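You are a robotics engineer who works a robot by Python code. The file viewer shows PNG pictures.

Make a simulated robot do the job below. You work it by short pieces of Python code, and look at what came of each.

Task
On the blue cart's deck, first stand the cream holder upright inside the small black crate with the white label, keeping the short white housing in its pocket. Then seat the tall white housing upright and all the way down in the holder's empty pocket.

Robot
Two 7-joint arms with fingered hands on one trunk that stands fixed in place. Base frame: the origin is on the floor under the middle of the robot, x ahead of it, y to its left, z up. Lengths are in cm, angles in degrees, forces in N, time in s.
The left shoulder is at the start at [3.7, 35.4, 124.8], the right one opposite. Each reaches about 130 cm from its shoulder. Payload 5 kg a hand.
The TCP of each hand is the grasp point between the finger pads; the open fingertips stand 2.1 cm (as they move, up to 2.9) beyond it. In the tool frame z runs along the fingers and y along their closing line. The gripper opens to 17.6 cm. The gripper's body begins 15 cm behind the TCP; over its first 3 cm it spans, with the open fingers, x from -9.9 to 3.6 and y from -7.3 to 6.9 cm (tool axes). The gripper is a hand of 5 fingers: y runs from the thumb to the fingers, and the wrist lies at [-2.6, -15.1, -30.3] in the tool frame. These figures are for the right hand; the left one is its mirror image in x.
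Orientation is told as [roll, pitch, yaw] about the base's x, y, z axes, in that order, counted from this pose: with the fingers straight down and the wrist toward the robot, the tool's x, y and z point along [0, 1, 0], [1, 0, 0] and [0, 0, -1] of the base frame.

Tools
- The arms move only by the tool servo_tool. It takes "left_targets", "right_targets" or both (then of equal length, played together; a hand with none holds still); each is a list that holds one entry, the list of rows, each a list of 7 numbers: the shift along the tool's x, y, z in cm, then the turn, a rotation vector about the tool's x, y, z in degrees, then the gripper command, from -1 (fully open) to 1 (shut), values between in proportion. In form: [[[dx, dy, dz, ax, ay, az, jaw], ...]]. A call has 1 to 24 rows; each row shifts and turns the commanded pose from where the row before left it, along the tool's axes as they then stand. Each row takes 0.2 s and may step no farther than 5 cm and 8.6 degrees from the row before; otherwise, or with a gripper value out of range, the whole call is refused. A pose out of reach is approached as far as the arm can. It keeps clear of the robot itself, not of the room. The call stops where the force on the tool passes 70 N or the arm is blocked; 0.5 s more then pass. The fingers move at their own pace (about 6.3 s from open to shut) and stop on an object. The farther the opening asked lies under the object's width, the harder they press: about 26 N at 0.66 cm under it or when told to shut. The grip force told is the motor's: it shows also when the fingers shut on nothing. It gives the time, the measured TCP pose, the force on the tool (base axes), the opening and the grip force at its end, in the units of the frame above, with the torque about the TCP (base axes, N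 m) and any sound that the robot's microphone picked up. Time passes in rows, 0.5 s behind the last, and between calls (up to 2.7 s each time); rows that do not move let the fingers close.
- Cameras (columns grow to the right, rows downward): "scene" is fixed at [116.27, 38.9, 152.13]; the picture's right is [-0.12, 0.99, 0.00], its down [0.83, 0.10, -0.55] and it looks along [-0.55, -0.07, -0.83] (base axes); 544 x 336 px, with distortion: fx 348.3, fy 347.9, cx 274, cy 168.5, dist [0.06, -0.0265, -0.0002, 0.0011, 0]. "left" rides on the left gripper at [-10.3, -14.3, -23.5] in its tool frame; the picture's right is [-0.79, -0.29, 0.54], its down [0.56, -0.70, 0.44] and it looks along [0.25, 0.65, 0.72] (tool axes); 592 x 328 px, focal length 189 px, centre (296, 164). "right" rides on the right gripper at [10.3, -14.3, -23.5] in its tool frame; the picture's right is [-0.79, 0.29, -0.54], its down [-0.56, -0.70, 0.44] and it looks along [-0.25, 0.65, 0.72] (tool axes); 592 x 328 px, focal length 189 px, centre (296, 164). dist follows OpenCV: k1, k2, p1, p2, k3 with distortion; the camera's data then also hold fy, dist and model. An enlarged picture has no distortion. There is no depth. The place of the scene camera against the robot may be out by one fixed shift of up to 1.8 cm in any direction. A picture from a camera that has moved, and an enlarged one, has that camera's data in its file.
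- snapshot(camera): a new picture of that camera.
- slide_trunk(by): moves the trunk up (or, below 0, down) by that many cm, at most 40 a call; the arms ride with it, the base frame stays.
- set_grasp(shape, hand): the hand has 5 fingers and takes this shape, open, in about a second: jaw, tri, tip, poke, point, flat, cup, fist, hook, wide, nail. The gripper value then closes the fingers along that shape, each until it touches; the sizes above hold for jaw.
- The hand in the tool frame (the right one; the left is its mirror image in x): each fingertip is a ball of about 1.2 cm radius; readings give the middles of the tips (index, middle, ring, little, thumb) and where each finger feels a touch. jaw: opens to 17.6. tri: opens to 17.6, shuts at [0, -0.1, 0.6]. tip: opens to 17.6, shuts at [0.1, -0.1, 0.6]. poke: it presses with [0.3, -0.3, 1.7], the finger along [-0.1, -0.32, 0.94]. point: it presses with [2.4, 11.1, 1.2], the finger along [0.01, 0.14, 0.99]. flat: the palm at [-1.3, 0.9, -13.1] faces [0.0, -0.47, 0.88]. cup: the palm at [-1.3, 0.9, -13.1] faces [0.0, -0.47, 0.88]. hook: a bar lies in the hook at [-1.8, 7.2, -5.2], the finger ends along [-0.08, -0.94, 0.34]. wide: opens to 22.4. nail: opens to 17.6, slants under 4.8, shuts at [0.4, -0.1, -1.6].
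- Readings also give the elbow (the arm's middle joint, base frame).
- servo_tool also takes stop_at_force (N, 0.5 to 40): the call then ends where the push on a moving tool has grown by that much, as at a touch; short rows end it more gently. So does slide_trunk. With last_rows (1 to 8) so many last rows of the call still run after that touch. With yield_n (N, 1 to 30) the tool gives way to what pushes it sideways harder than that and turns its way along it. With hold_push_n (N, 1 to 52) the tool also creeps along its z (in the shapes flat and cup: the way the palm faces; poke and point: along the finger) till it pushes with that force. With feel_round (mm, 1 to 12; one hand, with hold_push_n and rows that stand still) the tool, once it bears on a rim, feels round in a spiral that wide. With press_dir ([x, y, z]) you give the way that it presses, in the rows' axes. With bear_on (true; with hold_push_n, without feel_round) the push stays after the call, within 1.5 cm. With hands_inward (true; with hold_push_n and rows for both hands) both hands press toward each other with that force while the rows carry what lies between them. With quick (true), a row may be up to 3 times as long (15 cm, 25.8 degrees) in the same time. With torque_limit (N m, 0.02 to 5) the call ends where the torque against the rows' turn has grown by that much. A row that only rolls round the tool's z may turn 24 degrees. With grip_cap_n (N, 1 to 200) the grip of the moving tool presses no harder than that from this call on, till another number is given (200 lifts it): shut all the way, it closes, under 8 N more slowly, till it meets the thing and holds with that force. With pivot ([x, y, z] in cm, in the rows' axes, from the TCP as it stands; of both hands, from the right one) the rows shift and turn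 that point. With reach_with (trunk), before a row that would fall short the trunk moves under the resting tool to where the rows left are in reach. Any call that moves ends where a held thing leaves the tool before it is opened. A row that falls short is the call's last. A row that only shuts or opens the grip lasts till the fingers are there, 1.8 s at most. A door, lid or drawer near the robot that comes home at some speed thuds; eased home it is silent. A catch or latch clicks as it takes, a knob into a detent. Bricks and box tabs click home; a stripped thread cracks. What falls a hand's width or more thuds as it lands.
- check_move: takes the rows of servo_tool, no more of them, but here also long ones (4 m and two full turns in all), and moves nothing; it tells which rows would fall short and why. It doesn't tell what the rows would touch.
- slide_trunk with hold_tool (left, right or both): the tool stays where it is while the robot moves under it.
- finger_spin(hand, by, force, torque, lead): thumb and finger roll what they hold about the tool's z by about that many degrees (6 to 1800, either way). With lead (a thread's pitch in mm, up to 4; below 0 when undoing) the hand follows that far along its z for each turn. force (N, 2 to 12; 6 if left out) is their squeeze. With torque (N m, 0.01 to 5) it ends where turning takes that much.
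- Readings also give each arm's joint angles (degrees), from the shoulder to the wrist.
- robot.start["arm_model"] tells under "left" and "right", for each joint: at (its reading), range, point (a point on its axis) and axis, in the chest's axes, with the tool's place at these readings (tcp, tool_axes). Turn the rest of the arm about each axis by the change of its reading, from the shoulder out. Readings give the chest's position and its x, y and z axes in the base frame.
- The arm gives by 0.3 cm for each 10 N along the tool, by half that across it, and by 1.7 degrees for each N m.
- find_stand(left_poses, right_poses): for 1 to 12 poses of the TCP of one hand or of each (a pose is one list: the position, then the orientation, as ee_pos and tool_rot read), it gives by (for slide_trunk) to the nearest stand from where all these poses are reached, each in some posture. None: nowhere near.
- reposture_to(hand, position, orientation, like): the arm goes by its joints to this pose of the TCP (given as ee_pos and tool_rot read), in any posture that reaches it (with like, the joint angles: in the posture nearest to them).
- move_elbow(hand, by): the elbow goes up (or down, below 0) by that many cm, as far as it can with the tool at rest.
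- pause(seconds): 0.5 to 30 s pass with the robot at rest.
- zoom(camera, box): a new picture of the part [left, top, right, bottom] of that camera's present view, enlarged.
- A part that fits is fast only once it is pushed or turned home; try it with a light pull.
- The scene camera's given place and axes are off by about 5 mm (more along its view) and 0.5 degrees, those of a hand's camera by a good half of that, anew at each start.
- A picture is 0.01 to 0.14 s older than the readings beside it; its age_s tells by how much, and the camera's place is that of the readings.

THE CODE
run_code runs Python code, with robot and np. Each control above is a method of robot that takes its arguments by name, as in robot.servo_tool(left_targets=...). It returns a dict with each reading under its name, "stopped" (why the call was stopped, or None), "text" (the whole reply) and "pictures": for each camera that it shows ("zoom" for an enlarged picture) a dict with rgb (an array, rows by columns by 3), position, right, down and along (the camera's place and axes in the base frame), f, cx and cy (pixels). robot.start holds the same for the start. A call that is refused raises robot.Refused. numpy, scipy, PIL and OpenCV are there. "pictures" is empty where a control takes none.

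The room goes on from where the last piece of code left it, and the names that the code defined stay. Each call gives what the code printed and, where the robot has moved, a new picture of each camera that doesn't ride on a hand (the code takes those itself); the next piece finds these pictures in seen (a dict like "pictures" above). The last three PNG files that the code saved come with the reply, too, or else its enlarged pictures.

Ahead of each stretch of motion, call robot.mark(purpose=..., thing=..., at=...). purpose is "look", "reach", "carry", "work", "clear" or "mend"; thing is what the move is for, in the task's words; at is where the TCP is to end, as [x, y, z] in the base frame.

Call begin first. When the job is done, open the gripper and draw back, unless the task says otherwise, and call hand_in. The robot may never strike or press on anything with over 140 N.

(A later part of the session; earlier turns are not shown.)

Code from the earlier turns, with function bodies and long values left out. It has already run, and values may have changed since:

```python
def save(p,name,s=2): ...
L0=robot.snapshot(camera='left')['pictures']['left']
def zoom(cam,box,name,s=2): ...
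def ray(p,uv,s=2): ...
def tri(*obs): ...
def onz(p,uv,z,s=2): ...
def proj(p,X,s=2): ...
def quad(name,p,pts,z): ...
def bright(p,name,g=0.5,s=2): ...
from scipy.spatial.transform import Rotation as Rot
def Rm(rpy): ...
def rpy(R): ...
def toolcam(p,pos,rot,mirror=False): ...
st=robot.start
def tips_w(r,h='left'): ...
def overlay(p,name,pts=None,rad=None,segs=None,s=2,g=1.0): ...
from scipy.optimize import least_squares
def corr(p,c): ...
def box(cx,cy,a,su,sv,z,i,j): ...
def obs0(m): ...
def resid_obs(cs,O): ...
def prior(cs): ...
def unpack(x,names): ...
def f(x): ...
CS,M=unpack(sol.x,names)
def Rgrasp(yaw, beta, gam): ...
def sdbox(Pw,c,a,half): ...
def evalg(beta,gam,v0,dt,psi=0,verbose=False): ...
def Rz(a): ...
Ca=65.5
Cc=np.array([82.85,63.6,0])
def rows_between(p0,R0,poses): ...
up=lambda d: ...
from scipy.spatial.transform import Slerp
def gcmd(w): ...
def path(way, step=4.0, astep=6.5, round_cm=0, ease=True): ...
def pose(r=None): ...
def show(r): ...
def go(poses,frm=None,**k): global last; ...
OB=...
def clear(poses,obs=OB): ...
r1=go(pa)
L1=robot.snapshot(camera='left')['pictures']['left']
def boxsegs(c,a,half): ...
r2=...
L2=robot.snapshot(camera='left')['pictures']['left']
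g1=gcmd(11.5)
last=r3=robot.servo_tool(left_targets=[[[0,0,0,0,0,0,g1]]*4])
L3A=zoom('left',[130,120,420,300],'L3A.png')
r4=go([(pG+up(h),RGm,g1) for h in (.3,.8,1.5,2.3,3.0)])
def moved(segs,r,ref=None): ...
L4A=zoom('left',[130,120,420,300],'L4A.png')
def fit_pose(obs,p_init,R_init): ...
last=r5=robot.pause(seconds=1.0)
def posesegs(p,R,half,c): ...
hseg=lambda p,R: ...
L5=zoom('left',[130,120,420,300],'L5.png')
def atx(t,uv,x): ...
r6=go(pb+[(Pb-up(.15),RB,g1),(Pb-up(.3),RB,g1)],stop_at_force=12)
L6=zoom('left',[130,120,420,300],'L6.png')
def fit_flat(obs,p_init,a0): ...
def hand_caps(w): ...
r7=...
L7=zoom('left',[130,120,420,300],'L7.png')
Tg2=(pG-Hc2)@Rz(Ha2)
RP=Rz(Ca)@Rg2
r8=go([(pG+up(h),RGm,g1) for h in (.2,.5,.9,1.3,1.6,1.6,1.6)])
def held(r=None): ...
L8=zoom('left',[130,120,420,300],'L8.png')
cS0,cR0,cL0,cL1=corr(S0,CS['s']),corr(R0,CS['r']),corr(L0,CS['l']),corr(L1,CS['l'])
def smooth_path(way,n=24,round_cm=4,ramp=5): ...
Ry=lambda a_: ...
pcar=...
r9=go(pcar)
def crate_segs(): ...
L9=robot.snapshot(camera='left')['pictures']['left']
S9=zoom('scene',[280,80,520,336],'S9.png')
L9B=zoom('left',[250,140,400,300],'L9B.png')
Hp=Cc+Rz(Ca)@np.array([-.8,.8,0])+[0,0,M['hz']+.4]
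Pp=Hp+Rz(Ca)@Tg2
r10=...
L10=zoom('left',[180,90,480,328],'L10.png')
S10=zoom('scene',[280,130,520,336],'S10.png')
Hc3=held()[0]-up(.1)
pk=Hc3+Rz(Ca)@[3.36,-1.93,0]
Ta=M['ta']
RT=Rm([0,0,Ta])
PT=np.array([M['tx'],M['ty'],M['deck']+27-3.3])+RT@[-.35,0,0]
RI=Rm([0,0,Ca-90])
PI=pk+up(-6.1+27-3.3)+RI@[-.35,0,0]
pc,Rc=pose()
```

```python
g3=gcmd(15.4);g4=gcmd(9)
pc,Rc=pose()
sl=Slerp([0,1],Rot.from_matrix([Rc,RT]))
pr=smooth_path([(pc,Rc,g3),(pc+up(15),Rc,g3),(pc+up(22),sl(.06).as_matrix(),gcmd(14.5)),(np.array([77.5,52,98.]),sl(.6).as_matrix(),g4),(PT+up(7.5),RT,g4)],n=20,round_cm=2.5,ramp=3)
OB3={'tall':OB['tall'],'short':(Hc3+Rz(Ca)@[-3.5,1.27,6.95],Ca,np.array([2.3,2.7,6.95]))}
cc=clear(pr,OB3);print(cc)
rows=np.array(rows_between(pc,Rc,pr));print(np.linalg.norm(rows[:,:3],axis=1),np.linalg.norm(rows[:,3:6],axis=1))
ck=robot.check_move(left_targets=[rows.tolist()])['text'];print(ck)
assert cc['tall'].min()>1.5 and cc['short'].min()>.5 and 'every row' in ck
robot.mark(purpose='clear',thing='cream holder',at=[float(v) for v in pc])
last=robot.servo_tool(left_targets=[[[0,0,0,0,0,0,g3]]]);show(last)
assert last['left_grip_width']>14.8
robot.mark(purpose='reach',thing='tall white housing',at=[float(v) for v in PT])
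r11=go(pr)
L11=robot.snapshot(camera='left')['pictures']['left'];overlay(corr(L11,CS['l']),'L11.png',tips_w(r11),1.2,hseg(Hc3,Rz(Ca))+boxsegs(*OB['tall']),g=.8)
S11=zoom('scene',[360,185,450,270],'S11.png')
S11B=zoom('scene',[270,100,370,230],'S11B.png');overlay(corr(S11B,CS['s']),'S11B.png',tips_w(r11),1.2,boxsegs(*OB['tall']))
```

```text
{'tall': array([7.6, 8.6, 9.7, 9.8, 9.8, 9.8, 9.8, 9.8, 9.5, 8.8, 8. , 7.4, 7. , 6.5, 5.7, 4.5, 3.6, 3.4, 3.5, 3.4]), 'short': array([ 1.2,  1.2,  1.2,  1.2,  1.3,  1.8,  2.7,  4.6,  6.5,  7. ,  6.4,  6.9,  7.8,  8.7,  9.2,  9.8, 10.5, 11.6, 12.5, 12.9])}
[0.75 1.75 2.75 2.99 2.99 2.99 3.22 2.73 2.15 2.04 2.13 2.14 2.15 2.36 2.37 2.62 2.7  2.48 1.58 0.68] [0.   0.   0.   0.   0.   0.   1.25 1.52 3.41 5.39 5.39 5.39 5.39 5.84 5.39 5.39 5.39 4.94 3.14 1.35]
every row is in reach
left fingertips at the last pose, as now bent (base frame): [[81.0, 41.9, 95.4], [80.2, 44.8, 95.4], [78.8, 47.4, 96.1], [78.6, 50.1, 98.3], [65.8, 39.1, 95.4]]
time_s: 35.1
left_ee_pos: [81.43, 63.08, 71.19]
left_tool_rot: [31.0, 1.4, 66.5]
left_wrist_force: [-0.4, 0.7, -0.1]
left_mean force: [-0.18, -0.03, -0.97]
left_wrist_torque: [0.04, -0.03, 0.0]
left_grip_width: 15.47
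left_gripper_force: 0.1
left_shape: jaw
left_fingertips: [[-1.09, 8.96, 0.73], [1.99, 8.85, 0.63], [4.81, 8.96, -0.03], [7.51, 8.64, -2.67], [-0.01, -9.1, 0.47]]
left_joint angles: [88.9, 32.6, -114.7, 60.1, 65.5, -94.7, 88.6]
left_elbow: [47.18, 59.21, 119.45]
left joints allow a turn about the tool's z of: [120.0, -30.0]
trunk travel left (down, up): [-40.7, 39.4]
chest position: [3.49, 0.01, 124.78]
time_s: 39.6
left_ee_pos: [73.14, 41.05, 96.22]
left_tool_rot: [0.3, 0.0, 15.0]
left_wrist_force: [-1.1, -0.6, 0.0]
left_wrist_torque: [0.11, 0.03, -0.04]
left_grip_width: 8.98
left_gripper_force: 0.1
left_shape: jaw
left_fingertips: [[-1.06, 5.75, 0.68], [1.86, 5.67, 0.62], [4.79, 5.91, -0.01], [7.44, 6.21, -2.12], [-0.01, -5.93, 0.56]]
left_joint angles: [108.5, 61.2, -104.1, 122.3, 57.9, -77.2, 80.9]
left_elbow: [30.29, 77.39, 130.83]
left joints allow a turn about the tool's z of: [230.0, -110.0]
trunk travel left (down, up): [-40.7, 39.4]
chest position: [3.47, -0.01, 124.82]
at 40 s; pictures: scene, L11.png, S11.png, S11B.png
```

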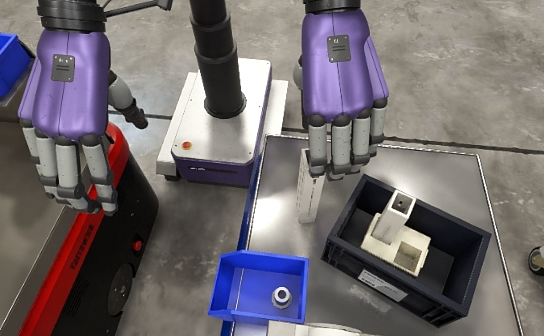

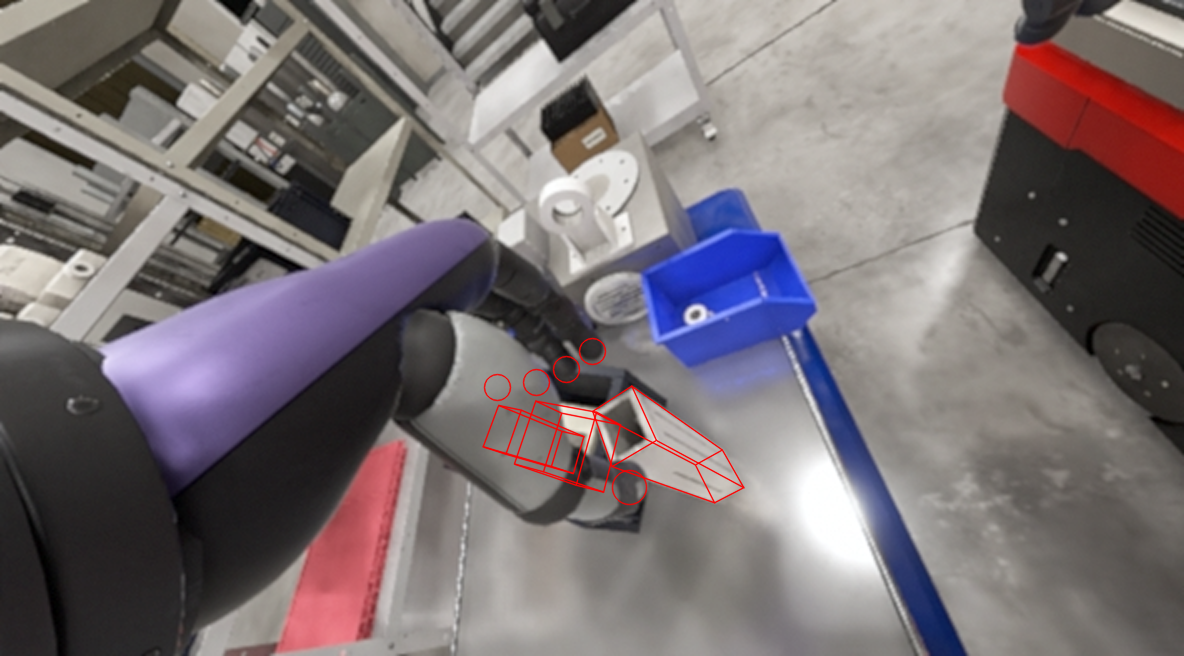

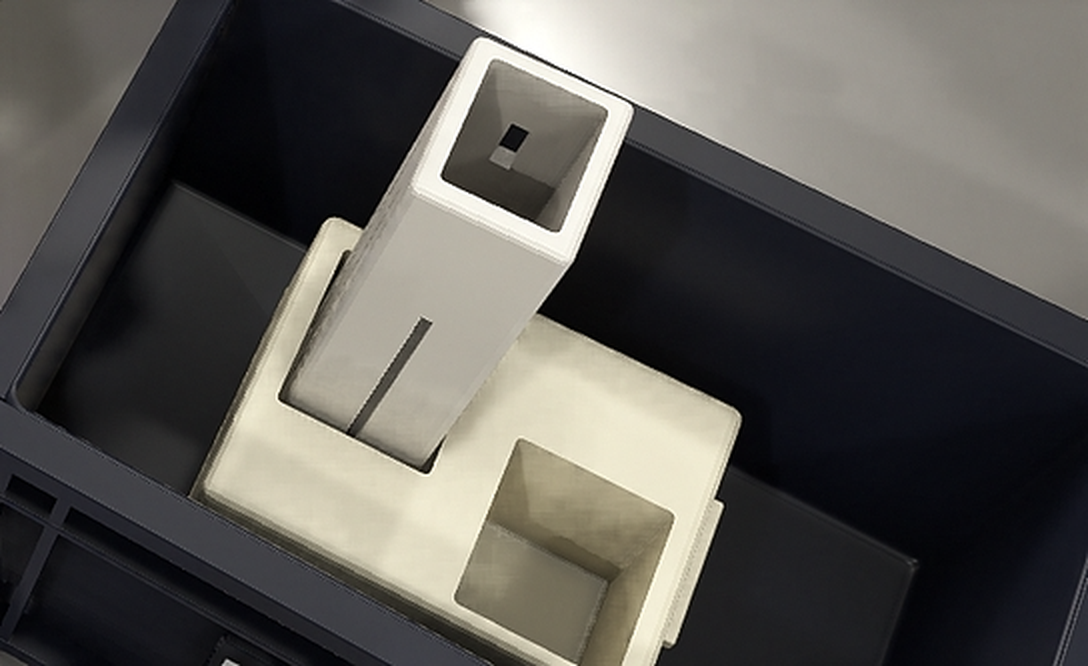

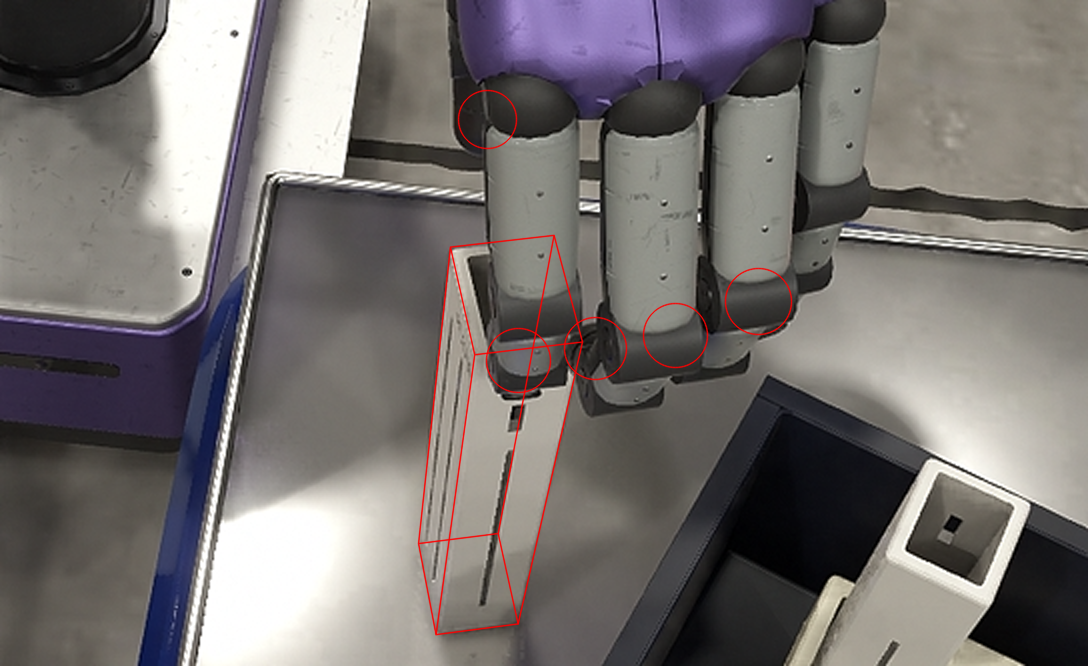

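```python
S11C=zoom('scene',[355,222,450,280],'S11C.png')
L11A=zoom('left',[280,180,380,260],'L11A.png');overlay(corr(L11A,CS['l']),'L11A.png',tips_w(r11),1.2,boxsegs(*OB['tall']),g=.8)
tc=[toolcam(p,r['left_ee_pos'],r['left_tool_rot']) for p,r in [(L0,st),(L1,r1),(L2,r2),(L3A,r3),(L4A,r4),(L5,r5),(L6,r6),(L7,r7),(L8,r8),(L9,r9),(L10,r10),(L11,r11)]]
for t in tc: print(t['position'],t['along']*100)
```

```text
[-10.41 -14.18 -23.61] [25.29 65.1  71.57]
[-10.59 -14.33 -23.83] [25.45 64.79 71.79]
[-10.5  -14.18 -23.78] [25.43 64.85 71.74]
[-10.29 -14.39 -23.7 ] [25.06 65.25 71.52]
[-10.28 -14.32 -23.56] [25.32 65.11 71.55]
[-10.16 -14.35 -23.48] [25.38 65.19 71.46]
[-10.39 -14.34 -23.55] [25.51 65.15 71.44]
[-10.4  -14.41 -23.59] [25.38 65.04 71.59]
[-10.11 -14.56 -23.6 ] [25.11 65.18 71.56]
[-10.41 -14.29 -23.51] [25.45 64.94 71.66]
[-10.26 -14.55 -23.61] [25.15 65.27 71.45]
[-10.43 -14.09 -23.5 ] [25.   65.1  71.68]
at 40 s; pictures: S11C.png, L11A.png
```

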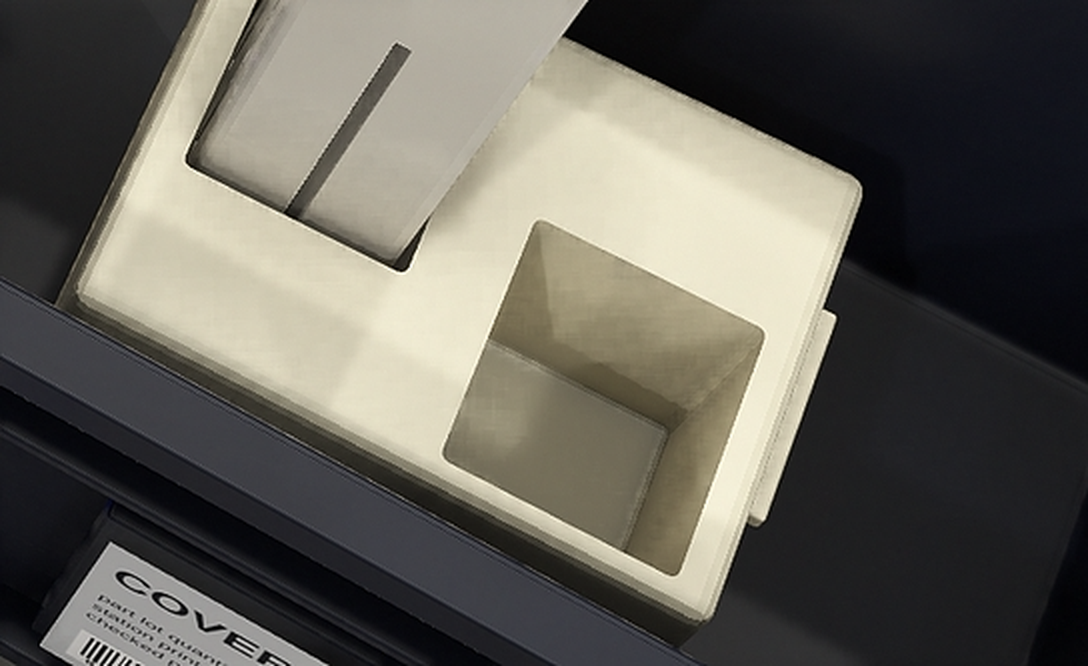

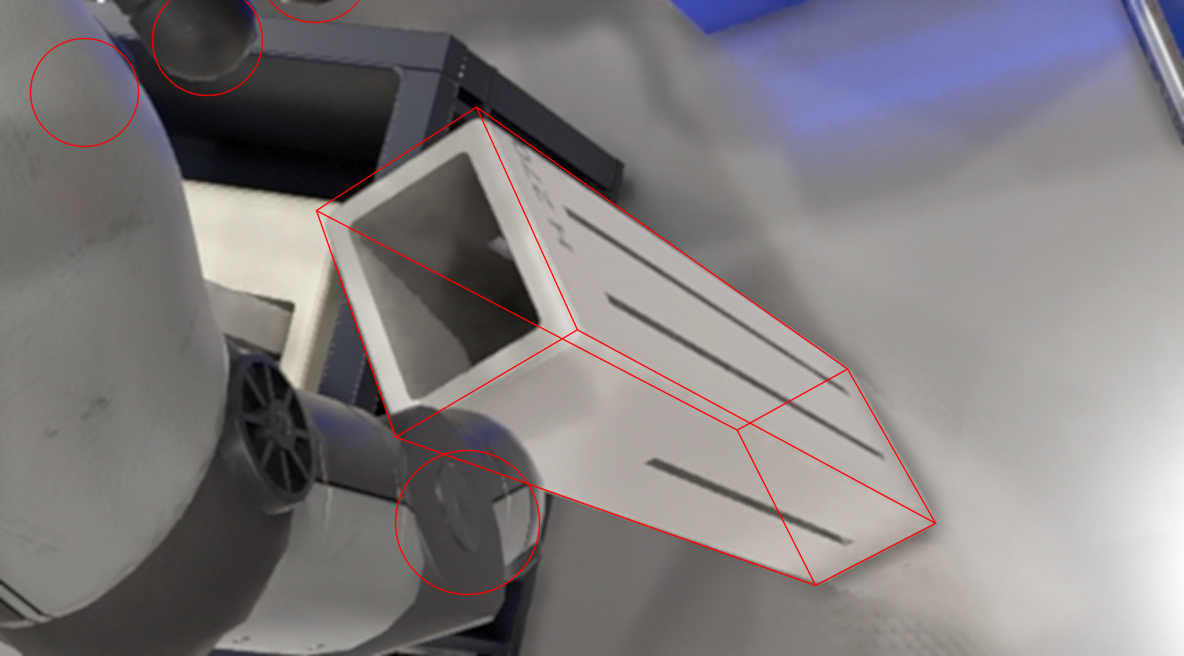

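```python
Q=quad('pocket',corr(S11C,CS['s']),[(537,217),(767,329),(678,579),(441,457)],72.8);PK=Q.mean(0)
print('pocket floor corner',[onz(corr(S11C,CS['s']),(668,429),z) for z in (66.2,66.7,67.2)])
Qt=quad('tall top',corr(L11A,CS['l']),[(468,150),(542,324),(412,402),(349,224)],M['deck']+27)
ctr=(Qt.mean(0)+np.array([M['tx'],M['ty'],M['deck']+27]))/2
PT=ctr-up(3.3)+RT@[-.38,0,0];print(PT)
r12=go(smooth_path([(*pose(),g4),(PT,RT,g4)],n=6,round_cm=0,ramp=2))
L12A=zoom('left',[260,150,380,260],'L12A.png');overlay(corr(L12A,CS['l']),'L12A.png',tips_w(r12),1.2,boxsegs(*OB['tall']),g=.8)
e=(pose()[0]-PT)@RT;print('err',e)
if np.abs(e[:2]).max()<.3:
    g5=gcmd(3.5)
    last=r13=robot.servo_tool(left_targets=[[[0,0,0,0,0,0,g5]]*3]);show(r13)
    L13A=zoom('left',[260,150,380,260],'L13A.png');overlay(corr(L13A,CS['l']),'L13A.png',tips_w(r13),1.2,boxsegs(*OB['tall']),g=.8)
    S13=zoom('scene',[270,120,370,230],'S13.png');overlay(corr(S13,CS['s']),'S13.png',tips_w(r13),1.2,boxsegs(*OB['tall']))
```

```text
pocket centre [84.91 65.26 72.8 ]
    [81.27 64.15 72.8 ] len 4.85 ang 67.4
    [83.14 68.63 72.8 ] len 5.88 ang -22.6
    [88.56 66.37 72.8 ] len 4.87 ang -113.0
    [86.66 61.88 72.8 ] len 5.84 ang 157.1
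pocket floor corner [array([82.96, 68.79, 66.2 ]), array([83.16, 68.61, 66.7 ]), array([83.35, 68.43, 67.2 ])]
tall top centre [73.15 41.32 91.84]
    [75.57 40.3  91.84] len 4.16 ang -165.5
    [71.55 39.26 91.84] len 3.19 ang 105.2
    [70.71 42.34 91.84] len 4.21 ang 14.6
    [74.79 43.4  91.84] len 3.20 ang -75.7
[73.32 40.98 88.54]
time_s: 41.3
left_ee_pos: [73.6, 40.93, 88.34]
left_tool_rot: [-0.3, -0.1, 15.3]
left_wrist_force: [-1.1, 0.6, -0.6]
left_wrist_torque: [0.01, -0.04, 0.01]
left_grip_width: 8.98
left_gripper_force: 0.1
left_shape: jaw
left_fingertips: [[-1.06, 5.75, 0.68], [1.86, 5.67, 0.62], [4.79, 5.91, -0.01], [7.44, 6.21, -2.12], [-0.01, -5.93, 0.56]]
left_joint angles: [102.5, 60.8, -107.1, 121.8, 50.2, -72.8, 85.5]
left_elbow: [30.9, 77.2, 127.74]
left joints allow a turn about the tool's z of: [230.0, -100.0]
trunk travel left (down, up): [-40.7, 39.4]
chest position: [3.48, 0.02, 124.81]
err [-0.12  0.26  0.2 ]
time_s: 43.0
left_ee_pos: [73.59, 40.94, 88.34]
left_tool_rot: [-0.3, -0.1, 15.3]
left_wrist_force: [-0.3, 0.4, 0.6]
left_mean force: [-0.03, -0.01, -0.09]
left_wrist_torque: [-0.02, -0.06, -0.01]
left_grip_width: 4.9
left_gripper_force: 26.0
left_shape: jaw
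left_fingertips: [[-0.95, 3.57, 0.75], [1.96, 3.59, 0.72], [4.83, 3.01, -0.04], [7.54, 3.45, -2.15], [-0.08, -3.84, 0.49]]
left_touch: [[-0.96, 2.74, 0.72], [1.91, 2.56, 0.72], -, -, [-0.07, -2.76, 0.54]]
left_joint angles: [102.5, 60.8, -107.1, 121.8, 50.1, -72.8, 85.5]
left_elbow: [30.9, 77.2, 127.74]
left joints allow a turn about the tool's z of: [230.0, -100.0]
trunk travel left (down, up): [-40.7, 39.4]
chest position: [3.48, 0.02, 124.81]
at 43 s; pictures: scene, L12A.png, L13A.png, S13.png
```

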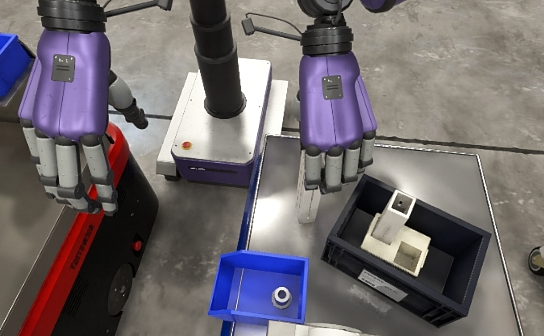

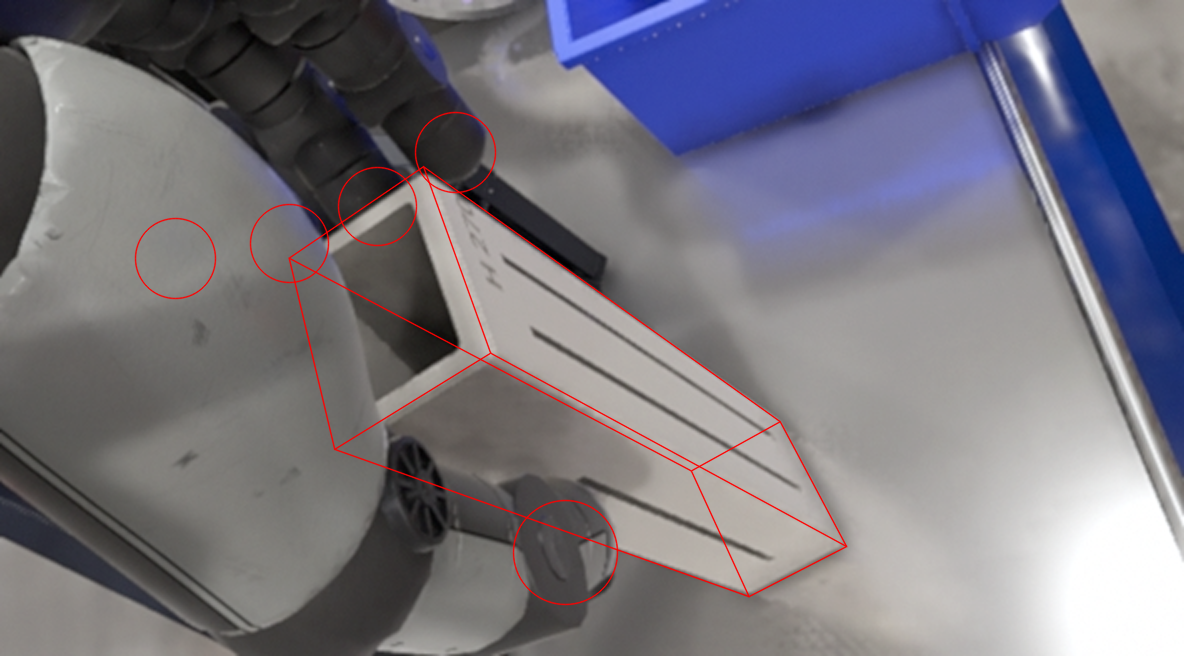

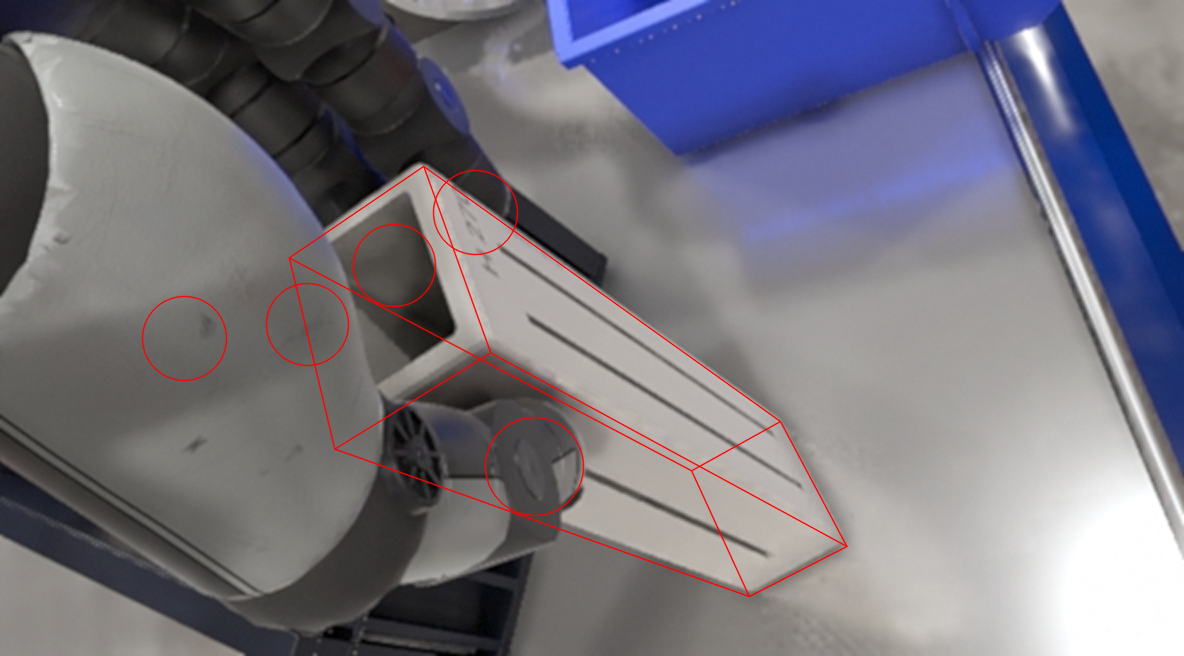

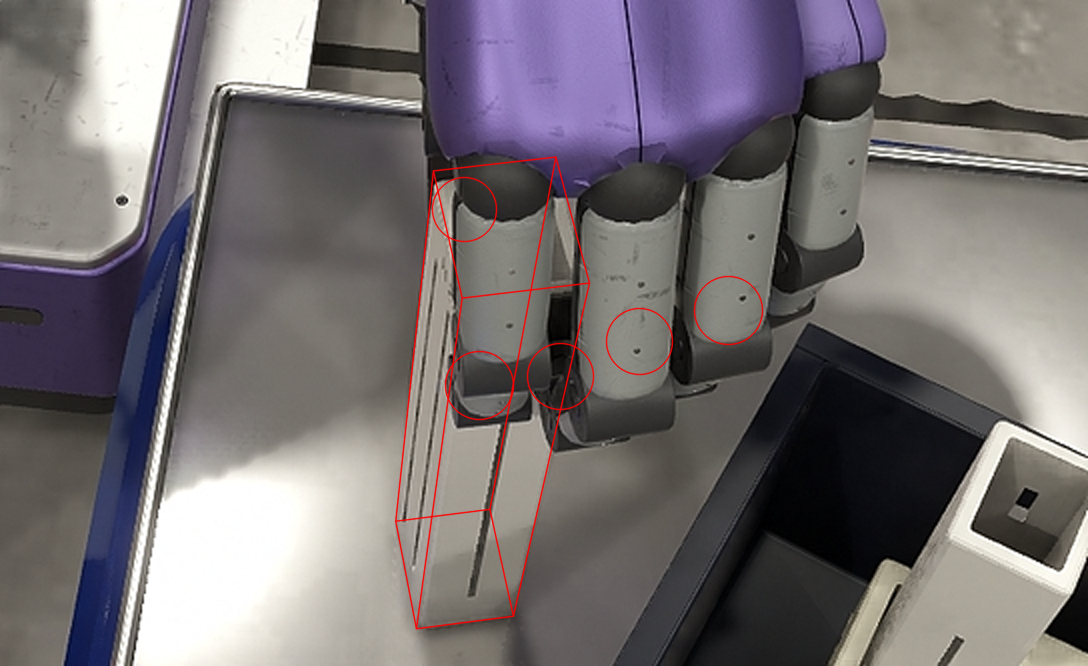

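```python
pT,RTm=pose();Bt=RTm.T@(np.array([ctr[0],ctr[1],M['deck']])-pT);print('bottom in tool',Bt)
Pa=-22.8;RI=Rz(Pa-Ta)@RTm
PI0=PK-RI@Bt   # bottom at the pocket mouth
Ry=lambda a_:Rz(a_-Ta)@RTm
pc2=smooth_path([(pT,RTm,g5),(pT+[1,.5,14],Ry(12),g5),(np.array([79,45.5,107.]),Ry(0),g5),(np.array([87,55.5,107.]),Ry(-16),g5),(np.array([87.6,63,106.5]),RI,g5),(PI0+up(8.5),RI,g5),(PI0+up(2.5),RI,g5)],n=24,round_cm=2,ramp=4)
Hc4=PK-Rz(Pa+90)@[3.36,-1.93,0]
OB4={'short':(Hc4+Rz(Pa+90)@[-3.5,1.27,6.95],Pa+90,np.array([2.3,2.7,6.95]))}
for i,(o,h) in enumerate([((14.1,0),(.75,9.9)),((-14.1,0),(.75,9.9)),((0,9.15),(14.85,.8)),((0,-9.15),(14.85,.8))]):
    OB4['wall%d'%i]=(np.array([82.85,63.6,72.2])+Rz(Ca)@[*o,0],Ca,np.array([*h,7.35]))
G=np.array([Bt+[x,y,-z] for x in np.linspace(-2.2,2.2,5) for y in np.linspace(-2.7,2.7,5) for z in np.linspace(0,20,21)])
mins={k:min(sdbox(G@R.T+p,*o).min() for p,R,g in pc2) for k,o in OB4.items()};print(mins)
rows=np.array(rows_between(*pose(),pc2));print(np.linalg.norm(rows[:,:3],axis=1).max())
ck=robot.check_move(left_targets=[rows.tolist()])['text'];print(ck)
assert min(mins.values())>1.8 and 'every row' in ck
robot.mark(purpose='carry',thing='tall white housing',at=[float(v) for v in PI0-up(6.1)])
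r14=go(pc2)
def tallsegs(r=None):
    p,R=pose(r);return posesegs(p,R,[2.2,2.7,13.5],Bt-[0,0,13.5])
pks=boxsegs(PK,Pa,np.array([2.92,2.42,0]))
L14=zoom('left',[270,170,385,260],'L14.png')
S14=zoom('scene',[355,215,450,280],'S14.png')
S14B=zoom('scene',[350,140,480,285],'S14B.png');overlay(corr(S14B,CS['s']),'S14B.png',None,1.2,tallsegs()+pks)
```

```text
bottom in tool [ 0.62 -0.29 23.49]
{'short': np.float64(1.1754511882264551), 'wall0': np.float64(8.677641972122661), 'wall1': np.float64(2.804230645955947), 'wall2': np.float64(6.754065709355243), 'wall3': np.float64(3.55233886217852)}
2.691231771241194
every row is in reach
left fingertips at the last pose, as now bent (base frame): [[87.9, 62.4, 98.2], [89.0, 65.1, 98.2], [89.6, 68.0, 98.9], [91.0, 70.3, 101.0], [81.3, 66.1, 98.4]]
Traceback (most recent call last):
  File "code34", line 15, in <module>
    assert min(mins.values())>1.8 and 'every row' in ck
           ^^^^^^^^^^^^^^^^^^^^^^^^^^^^^^^^^^^^^^^^^^^^
AssertionError
at 43 s; pictures: scene
```

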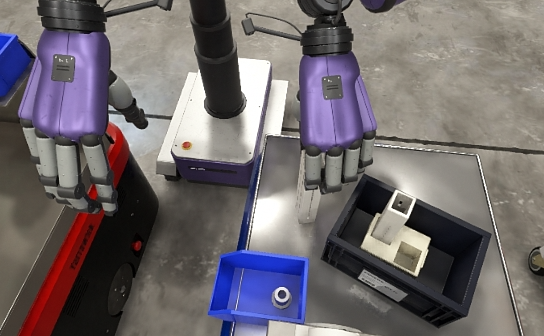

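```python
pc2=smooth_path([(pT,RTm,g5),(pT+[1,.5,14],Ry(12),g5),(np.array([79,45.5,107.]),Ry(0),g5),(np.array([87.5,55.,107.]),Ry(-16),g5),(np.array([89.3,63.2,106.5]),RI,g5),(PI0+up(8.5)+[.1,.2,0],RI,g5),(PI0+up(2.5),RI,g5)],n=24,round_cm=2,ramp=4)
mins={k:min(sdbox(G@R.T+p,*o).min() for p,R,g in pc2) for k,o in OB4.items()};print(mins)
ck=robot.check_move(left_targets=[rows_between(*pose(),pc2)])['text'];print(ck)
assert min(mins.values())>1.8 and 'every row' in ck
robot.mark(purpose='carry',thing='tall white housing',at=[float(v) for v in PI0-up(6.1)])
r14=go(pc2)
def tallsegs(r=None):
    p,R=pose(r);return posesegs(p,R,[2.2,2.7,13.5],Bt-[0,0,13.5])
pks=boxsegs(PK,Pa,np.array([2.92,2.42,0]))
L14=zoom('left',[270,170,385,260],'L14.png')
S14=zoom('scene',[355,215,450,280],'S14.png')
S14B=zoom('scene',[350,140,480,285],'S14B.png');overlay(corr(S14B,CS['s']),'S14B.png',None,1.2,tallsegs()+pks)
```

```text
{'short': np.float64(2.34923527800507), 'wall0': np.float64(8.561991563731441), 'wall1': np.float64(2.761427104126244), 'wall2': np.float64(6.754065709355243), 'wall3': np.float64(3.2540571954001467)}
every row is in reach
left fingertips at the last pose, as now bent (base frame): [[87.9, 62.4, 98.2], [89.0, 65.1, 98.2], [89.6, 68.0, 98.9], [91.0, 70.3, 101.0], [81.3, 66.1, 98.4]]
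time_s: 48.2
left_ee_pos: [84.93, 64.63, 98.92]
left_tool_rot: [-0.3, -0.1, -22.4]
left_wrist_force: [0.0, 1.2, -1.5]
left_wrist_torque: [0.01, 0.0, 0.0]
left_grip_width: 4.83
left_gripper_force: 26.4
left_shape: jaw
left_fingertips: [[-0.95, 3.57, 0.75], [1.96, 3.59, 0.72], [4.83, 3.01, -0.04], [7.54, 3.45, -2.15], [0.0, -3.9, 0.45]]
left_touch: [[-1.05, 2.67, 0.74], [1.89, 2.7, 0.73], -, -, [0.05, -2.81, 0.49]]
left_joint angles: [103.1, 69.2, -96.2, 83.5, 99.1, -55.3, -10.0]
left_elbow: [24.45, 81.1, 127.79]
left joints allow a turn about the tool's z of: [70.0, -170.0]
trunk travel left (down, up): [-40.7, 39.4]
chest position: [3.49, 0.01, 124.77]
at 48 s; pictures: scene, L14.png, S14.png, S14B.png
```

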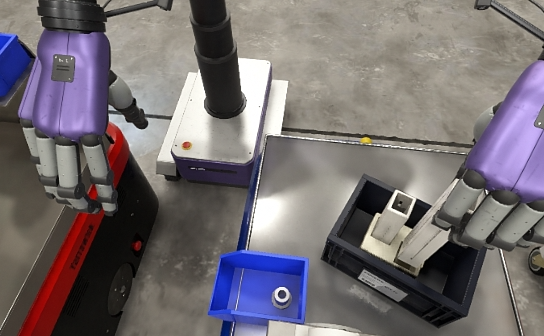

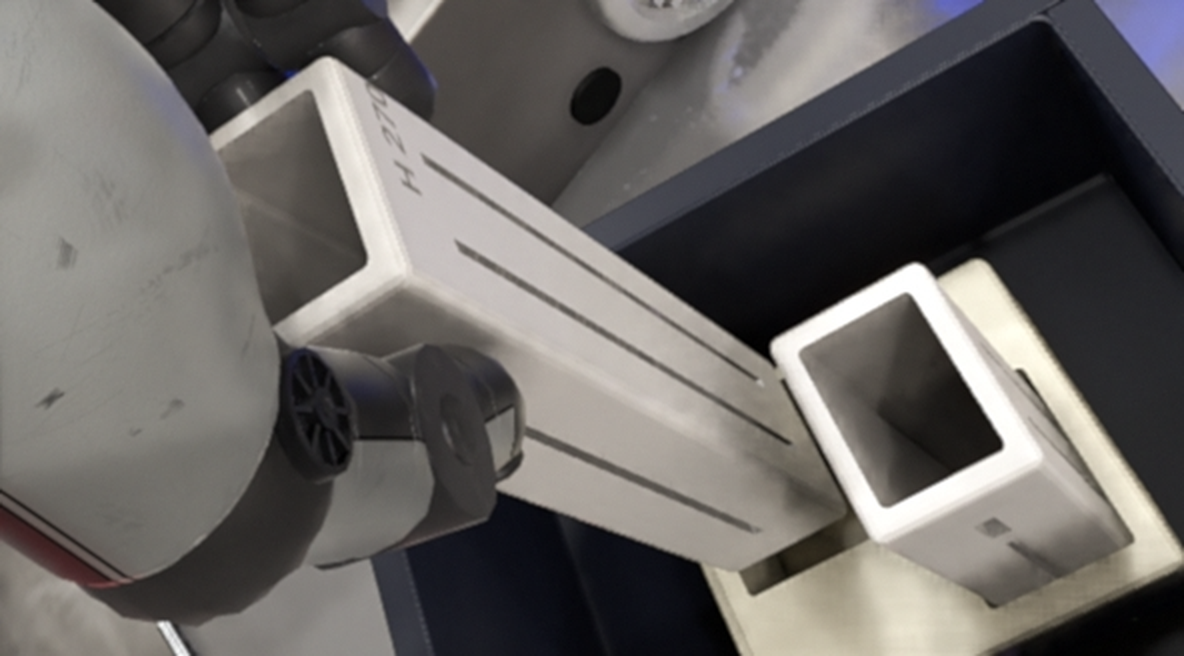

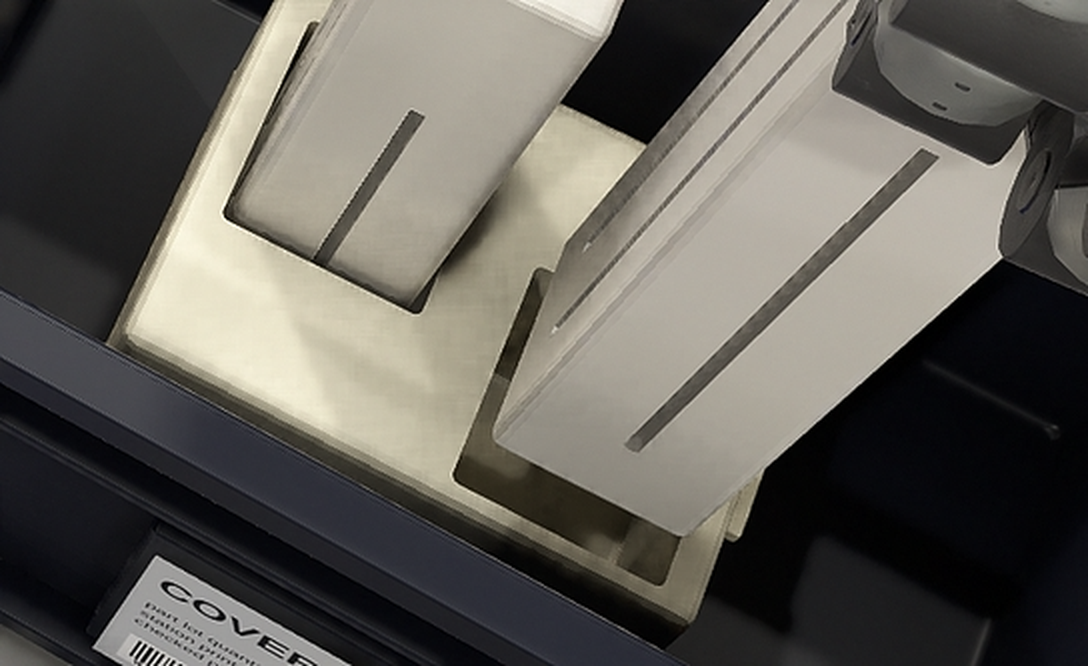

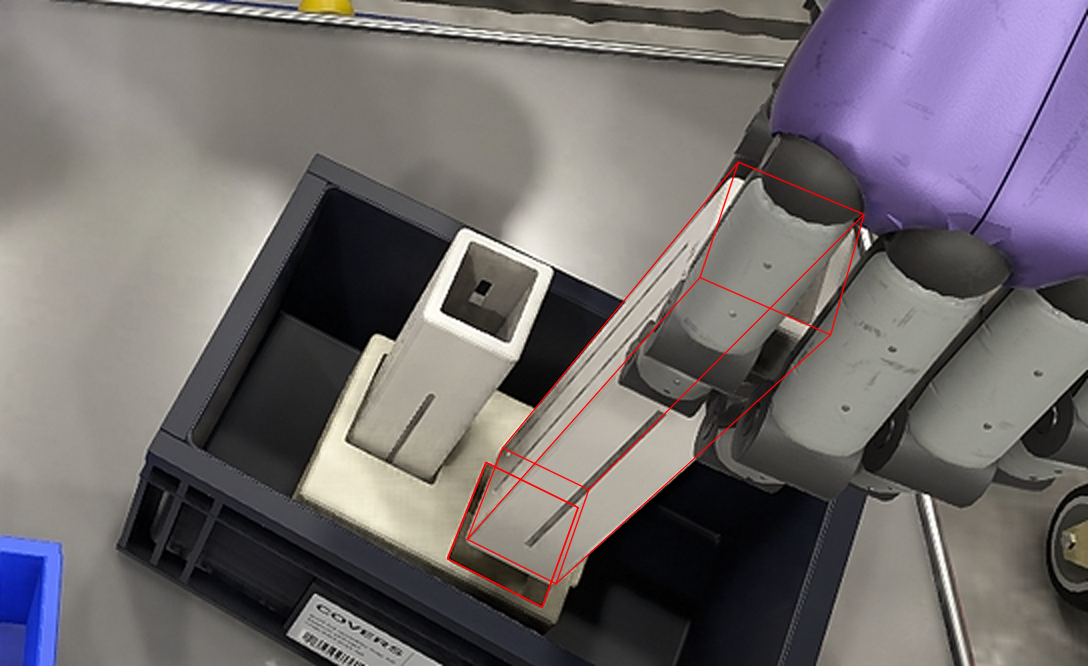

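```python
cS11=corr(S11,CS['s']);cS14=corr(S14,CS['s'])
ref=[((750,597),Q[1]),((911,291),onz(cS11,(439,176),86.7)),((1004,447),onz(cS11,(493,56),86.7)),((884,509),onz(cS11,(609,110),86.7)),((798,351),onz(cS11,(560,235),86.7)),
((1018,367),onz(cS14,(222,214),72.8)),((984,256),onz(cS14,(122,347),72.7))]
for uv,X in ref: print(X,onz(corr(L14,CS['l']),uv,X[2])-X)
s=least_squares(lambda d:np.r_[resid_obs({'l':CS['l']+d},[('l',L14,uv,X,.05) for uv,X in ref]),d/[.2,.2,.2,.25,.25,.25]],np.zeros(6));print(s.x,s.fun)
cL14=corr(L14,CS['l']+s.x)
print('slot ends',tri((cS14,(587,247)),(cL14,(790,443))),tri((cS14,(555,329)),(cL14,(762,384))),'corner',tri((cS14,(566,243)),(cL14,(846,514))))
old=CS['l'].copy();CS['l']=old+s.x
w_,n_=2.66,2.16
tp_,tR_=fit_pose([('s',S14,(566,243),(-w_+.1,-n_,0)),('s',S14,(492,440),(w_,-n_,0)),('s',S14,(684,539),(w_,n_,0)),('l',L14,(846,514),(-w_,-n_,0)),('l',L14,(735,573),(-w_,n_,0)),('l',L14,(309,88),(2.1,-1.6,27)),('l',L14,(369,264),(-2.1,-1.6,27)),('s',S14B,(733,177),(-w_+.1,-n_,26.9))],PK+up(2.5),Rz(Pa))
CS['l']=old
print('foot - pocket (wide,narrow,up)',(tp_-PK)@Rz(Pa),'rot',Rot.from_matrix(Rz(-Pa)@tR_).as_euler('xyz',degrees=True))
```

```text
[83.14 68.63 72.8 ] [ 0.29 -0.24  0.  ]
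[80.29 58.05 86.7 ] [ 0.17 -0.18  0.  ]
[76.43 59.7  86.7 ] [ 0.23 -0.12  0.  ]
[77.73 62.67 86.7 ] [ 0.15 -0.17  0.  ]
[81.63 61.07 86.7 ] [ 0.13 -0.24  0.  ]
[80.91 56.93 72.8 ] [ 0.33 -0.16  0.  ]
[84.43 54.61 72.7 ] [-0.19 -0.3   0.  ]
[ 0.05  0.07 -0.26 -0.34 -0.33 -0.45] [ 0.9   0.34  0.69  0.35  1.53  0.35 -0.79 -0.81 -0.85  0.01  4.27  2.09 -5.69 -2.23  0.24  0.37 -1.28 -1.38 -1.33 -1.82]
slot ends (array([83.24, 63.44, 78.48]), [0.05, 0.05]) (array([85.12, 62.64, 78.32]), [0.02, 0.02]) corner (array([81.71, 64.14, 75.14]), [0.07, 0.07])
res mm [ 0.3  0.2  0.   0.4  0.3 -0.2  1.1 -0.3 -0.5  0.   0.6  0.   0.2 -0.5  0.9 -0. ]
foot - pocket (wide,narrow,up) [ 0.08 -0.13  2.37] rot [-0.64  0.32  0.69]
at 48 s; pictures: none, as the robot has not moved
```

```python
pc,Rc=pose()
D=Rot.from_rotvec(.7*Rot.from_matrix(Rz(Pa)@tR_.T).as_rotvec()).as_matrix()
RI2=D@Rc;PI2=PK+D@(pc-tp_)
ps=[(pc+(PI2+up(1.2)-pc)*t,Slerp([0,1],Rot.from_matrix([Rc,RI2]))(t).as_matrix(),g5) for t in (1/3,2/3,1)]
ps+=[(PI2+up(h),RI2,g5) for h in [.9,.6,.35,.1,-.15,-.4,-.7]+list(np.linspace(-1.15,-5.6,10))+[-5.85,-6.1,-6.35,-6.6]]
r15=go(ps,stop_at_force=5)
print('depth',PI2[2]-pose()[0][2])
L15=zoom('left',[270,170,385,260],'L15.png')
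S15=zoom('scene',[355,215,450,280],'S15.png')
```

```text
time_s: 53.7
left_ee_pos: [84.81, 64.64, 90.48]
left_tool_rot: [0.3, -0.2, -23.0]
left_wrist_force: [0.2, 0.5, -1.0]
left_wrist_torque: [-0.03, -0.01, 0.03]
left_grip_width: 4.94
left_gripper_force: 25.8
left_shape: jaw
left_fingertips: [[-0.95, 3.57, 0.75], [1.96, 3.55, 0.71], [4.83, 3.01, -0.04], [7.54, 3.45, -2.15], [0.0, -3.9, 0.45]]
left_touch: [[-0.99, 2.56, 0.68], [1.99, 2.6, 0.7], -, -, [0.0, -2.88, 0.53]]
left_joint angles: [96.7, 69.4, -97.5, 84.1, 98.0, -47.8, -11.5]
left_elbow: [24.76, 81.12, 125.36]
left joints allow a turn about the tool's z of: [70.0, -180.0]
trunk travel left (down, up): [-40.8, 39.3]
chest position: [3.47, -0.02, 124.95]
stopped in row 24 (left hand): the force on the tool changed by as much as was asked; the commanded pose now lies on the row's line, as far along as the tool got
depth 6.06339871293811
at 54 s; pictures: scene, L15.png, S15.png
```

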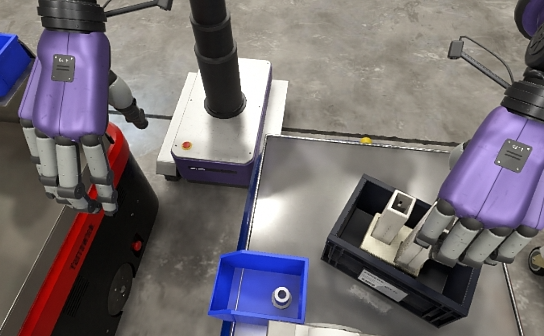

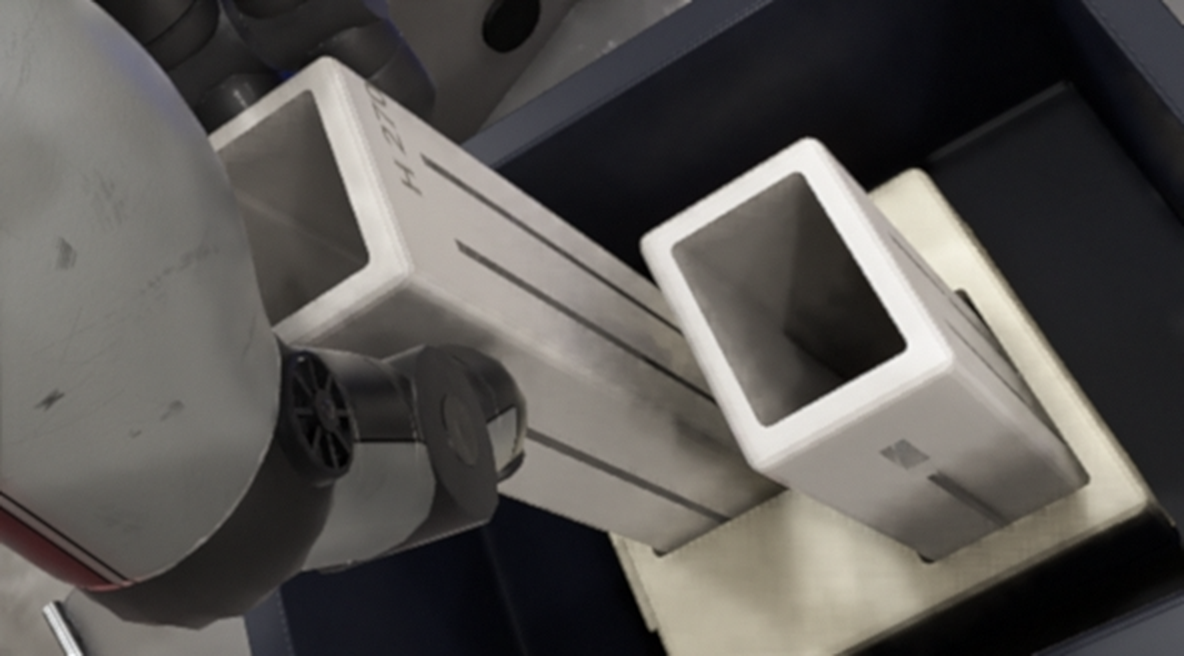

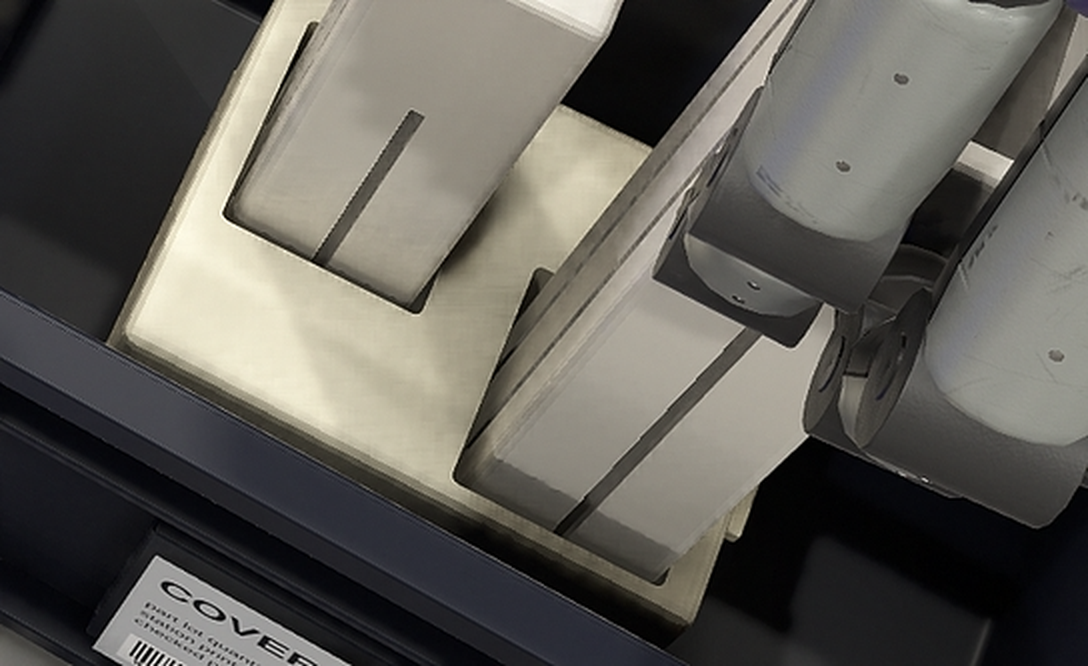

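```python
pc,Rc=pose();Pe=pc+[-7,1,16]
robot.mark(purpose='clear',thing='tall white housing',at=[float(v) for v in Pe])
last=robot.servo_tool(left_targets=[[[0,0,0,0,0,0,gcmd(9)]]])
assert last['left_grip_width']>8
r16=go(smooth_path([(pc,Rc,gcmd(10)),(pc+up(10),Rc,gcmd(13)),(Pe,Rc,gcmd(15))],n=10,round_cm=1.5,ramp=2))
S16=zoom('scene',[350,180,470,285],'S16.png')
L16=zoom('left',[270,140,400,250],'L16.png')
S16B=zoom('scene',[190,120,520,336],'S16B.png');overlay(corr(S16B,CS['s']),'S16B.png',None,1.2,crate_segs())
```

```text
time_s: 57.6
left_ee_pos: [77.79, 65.62, 106.47]
left_tool_rot: [0.3, -0.1, -23.0]
left_wrist_force: [-0.6, -0.7, -0.6]
left_wrist_torque: [0.04, 0.01, -0.02]
left_grip_width: 14.94
left_gripper_force: 0.1
left_shape: jaw
left_fingertips: [[-1.11, 8.7, 0.7], [1.86, 8.66, 0.66], [4.8, 8.83, 0.17], [7.49, 8.82, -2.73], [0.04, -8.88, 0.57]]
left_joint angles: [108.6, 76.5, -93.2, 92.5, 98.1, -63.3, -7.5]
left_elbow: [18.67, 82.99, 128.74]
left joints allow a turn about the tool's z of: [90.0, -180.0]
trunk travel left (down, up): [-40.8, 39.3]
chest position: [3.46, -0.02, 124.98]
at 58 s; pictures: scene, S16.png, L16.png, S16B.png
```

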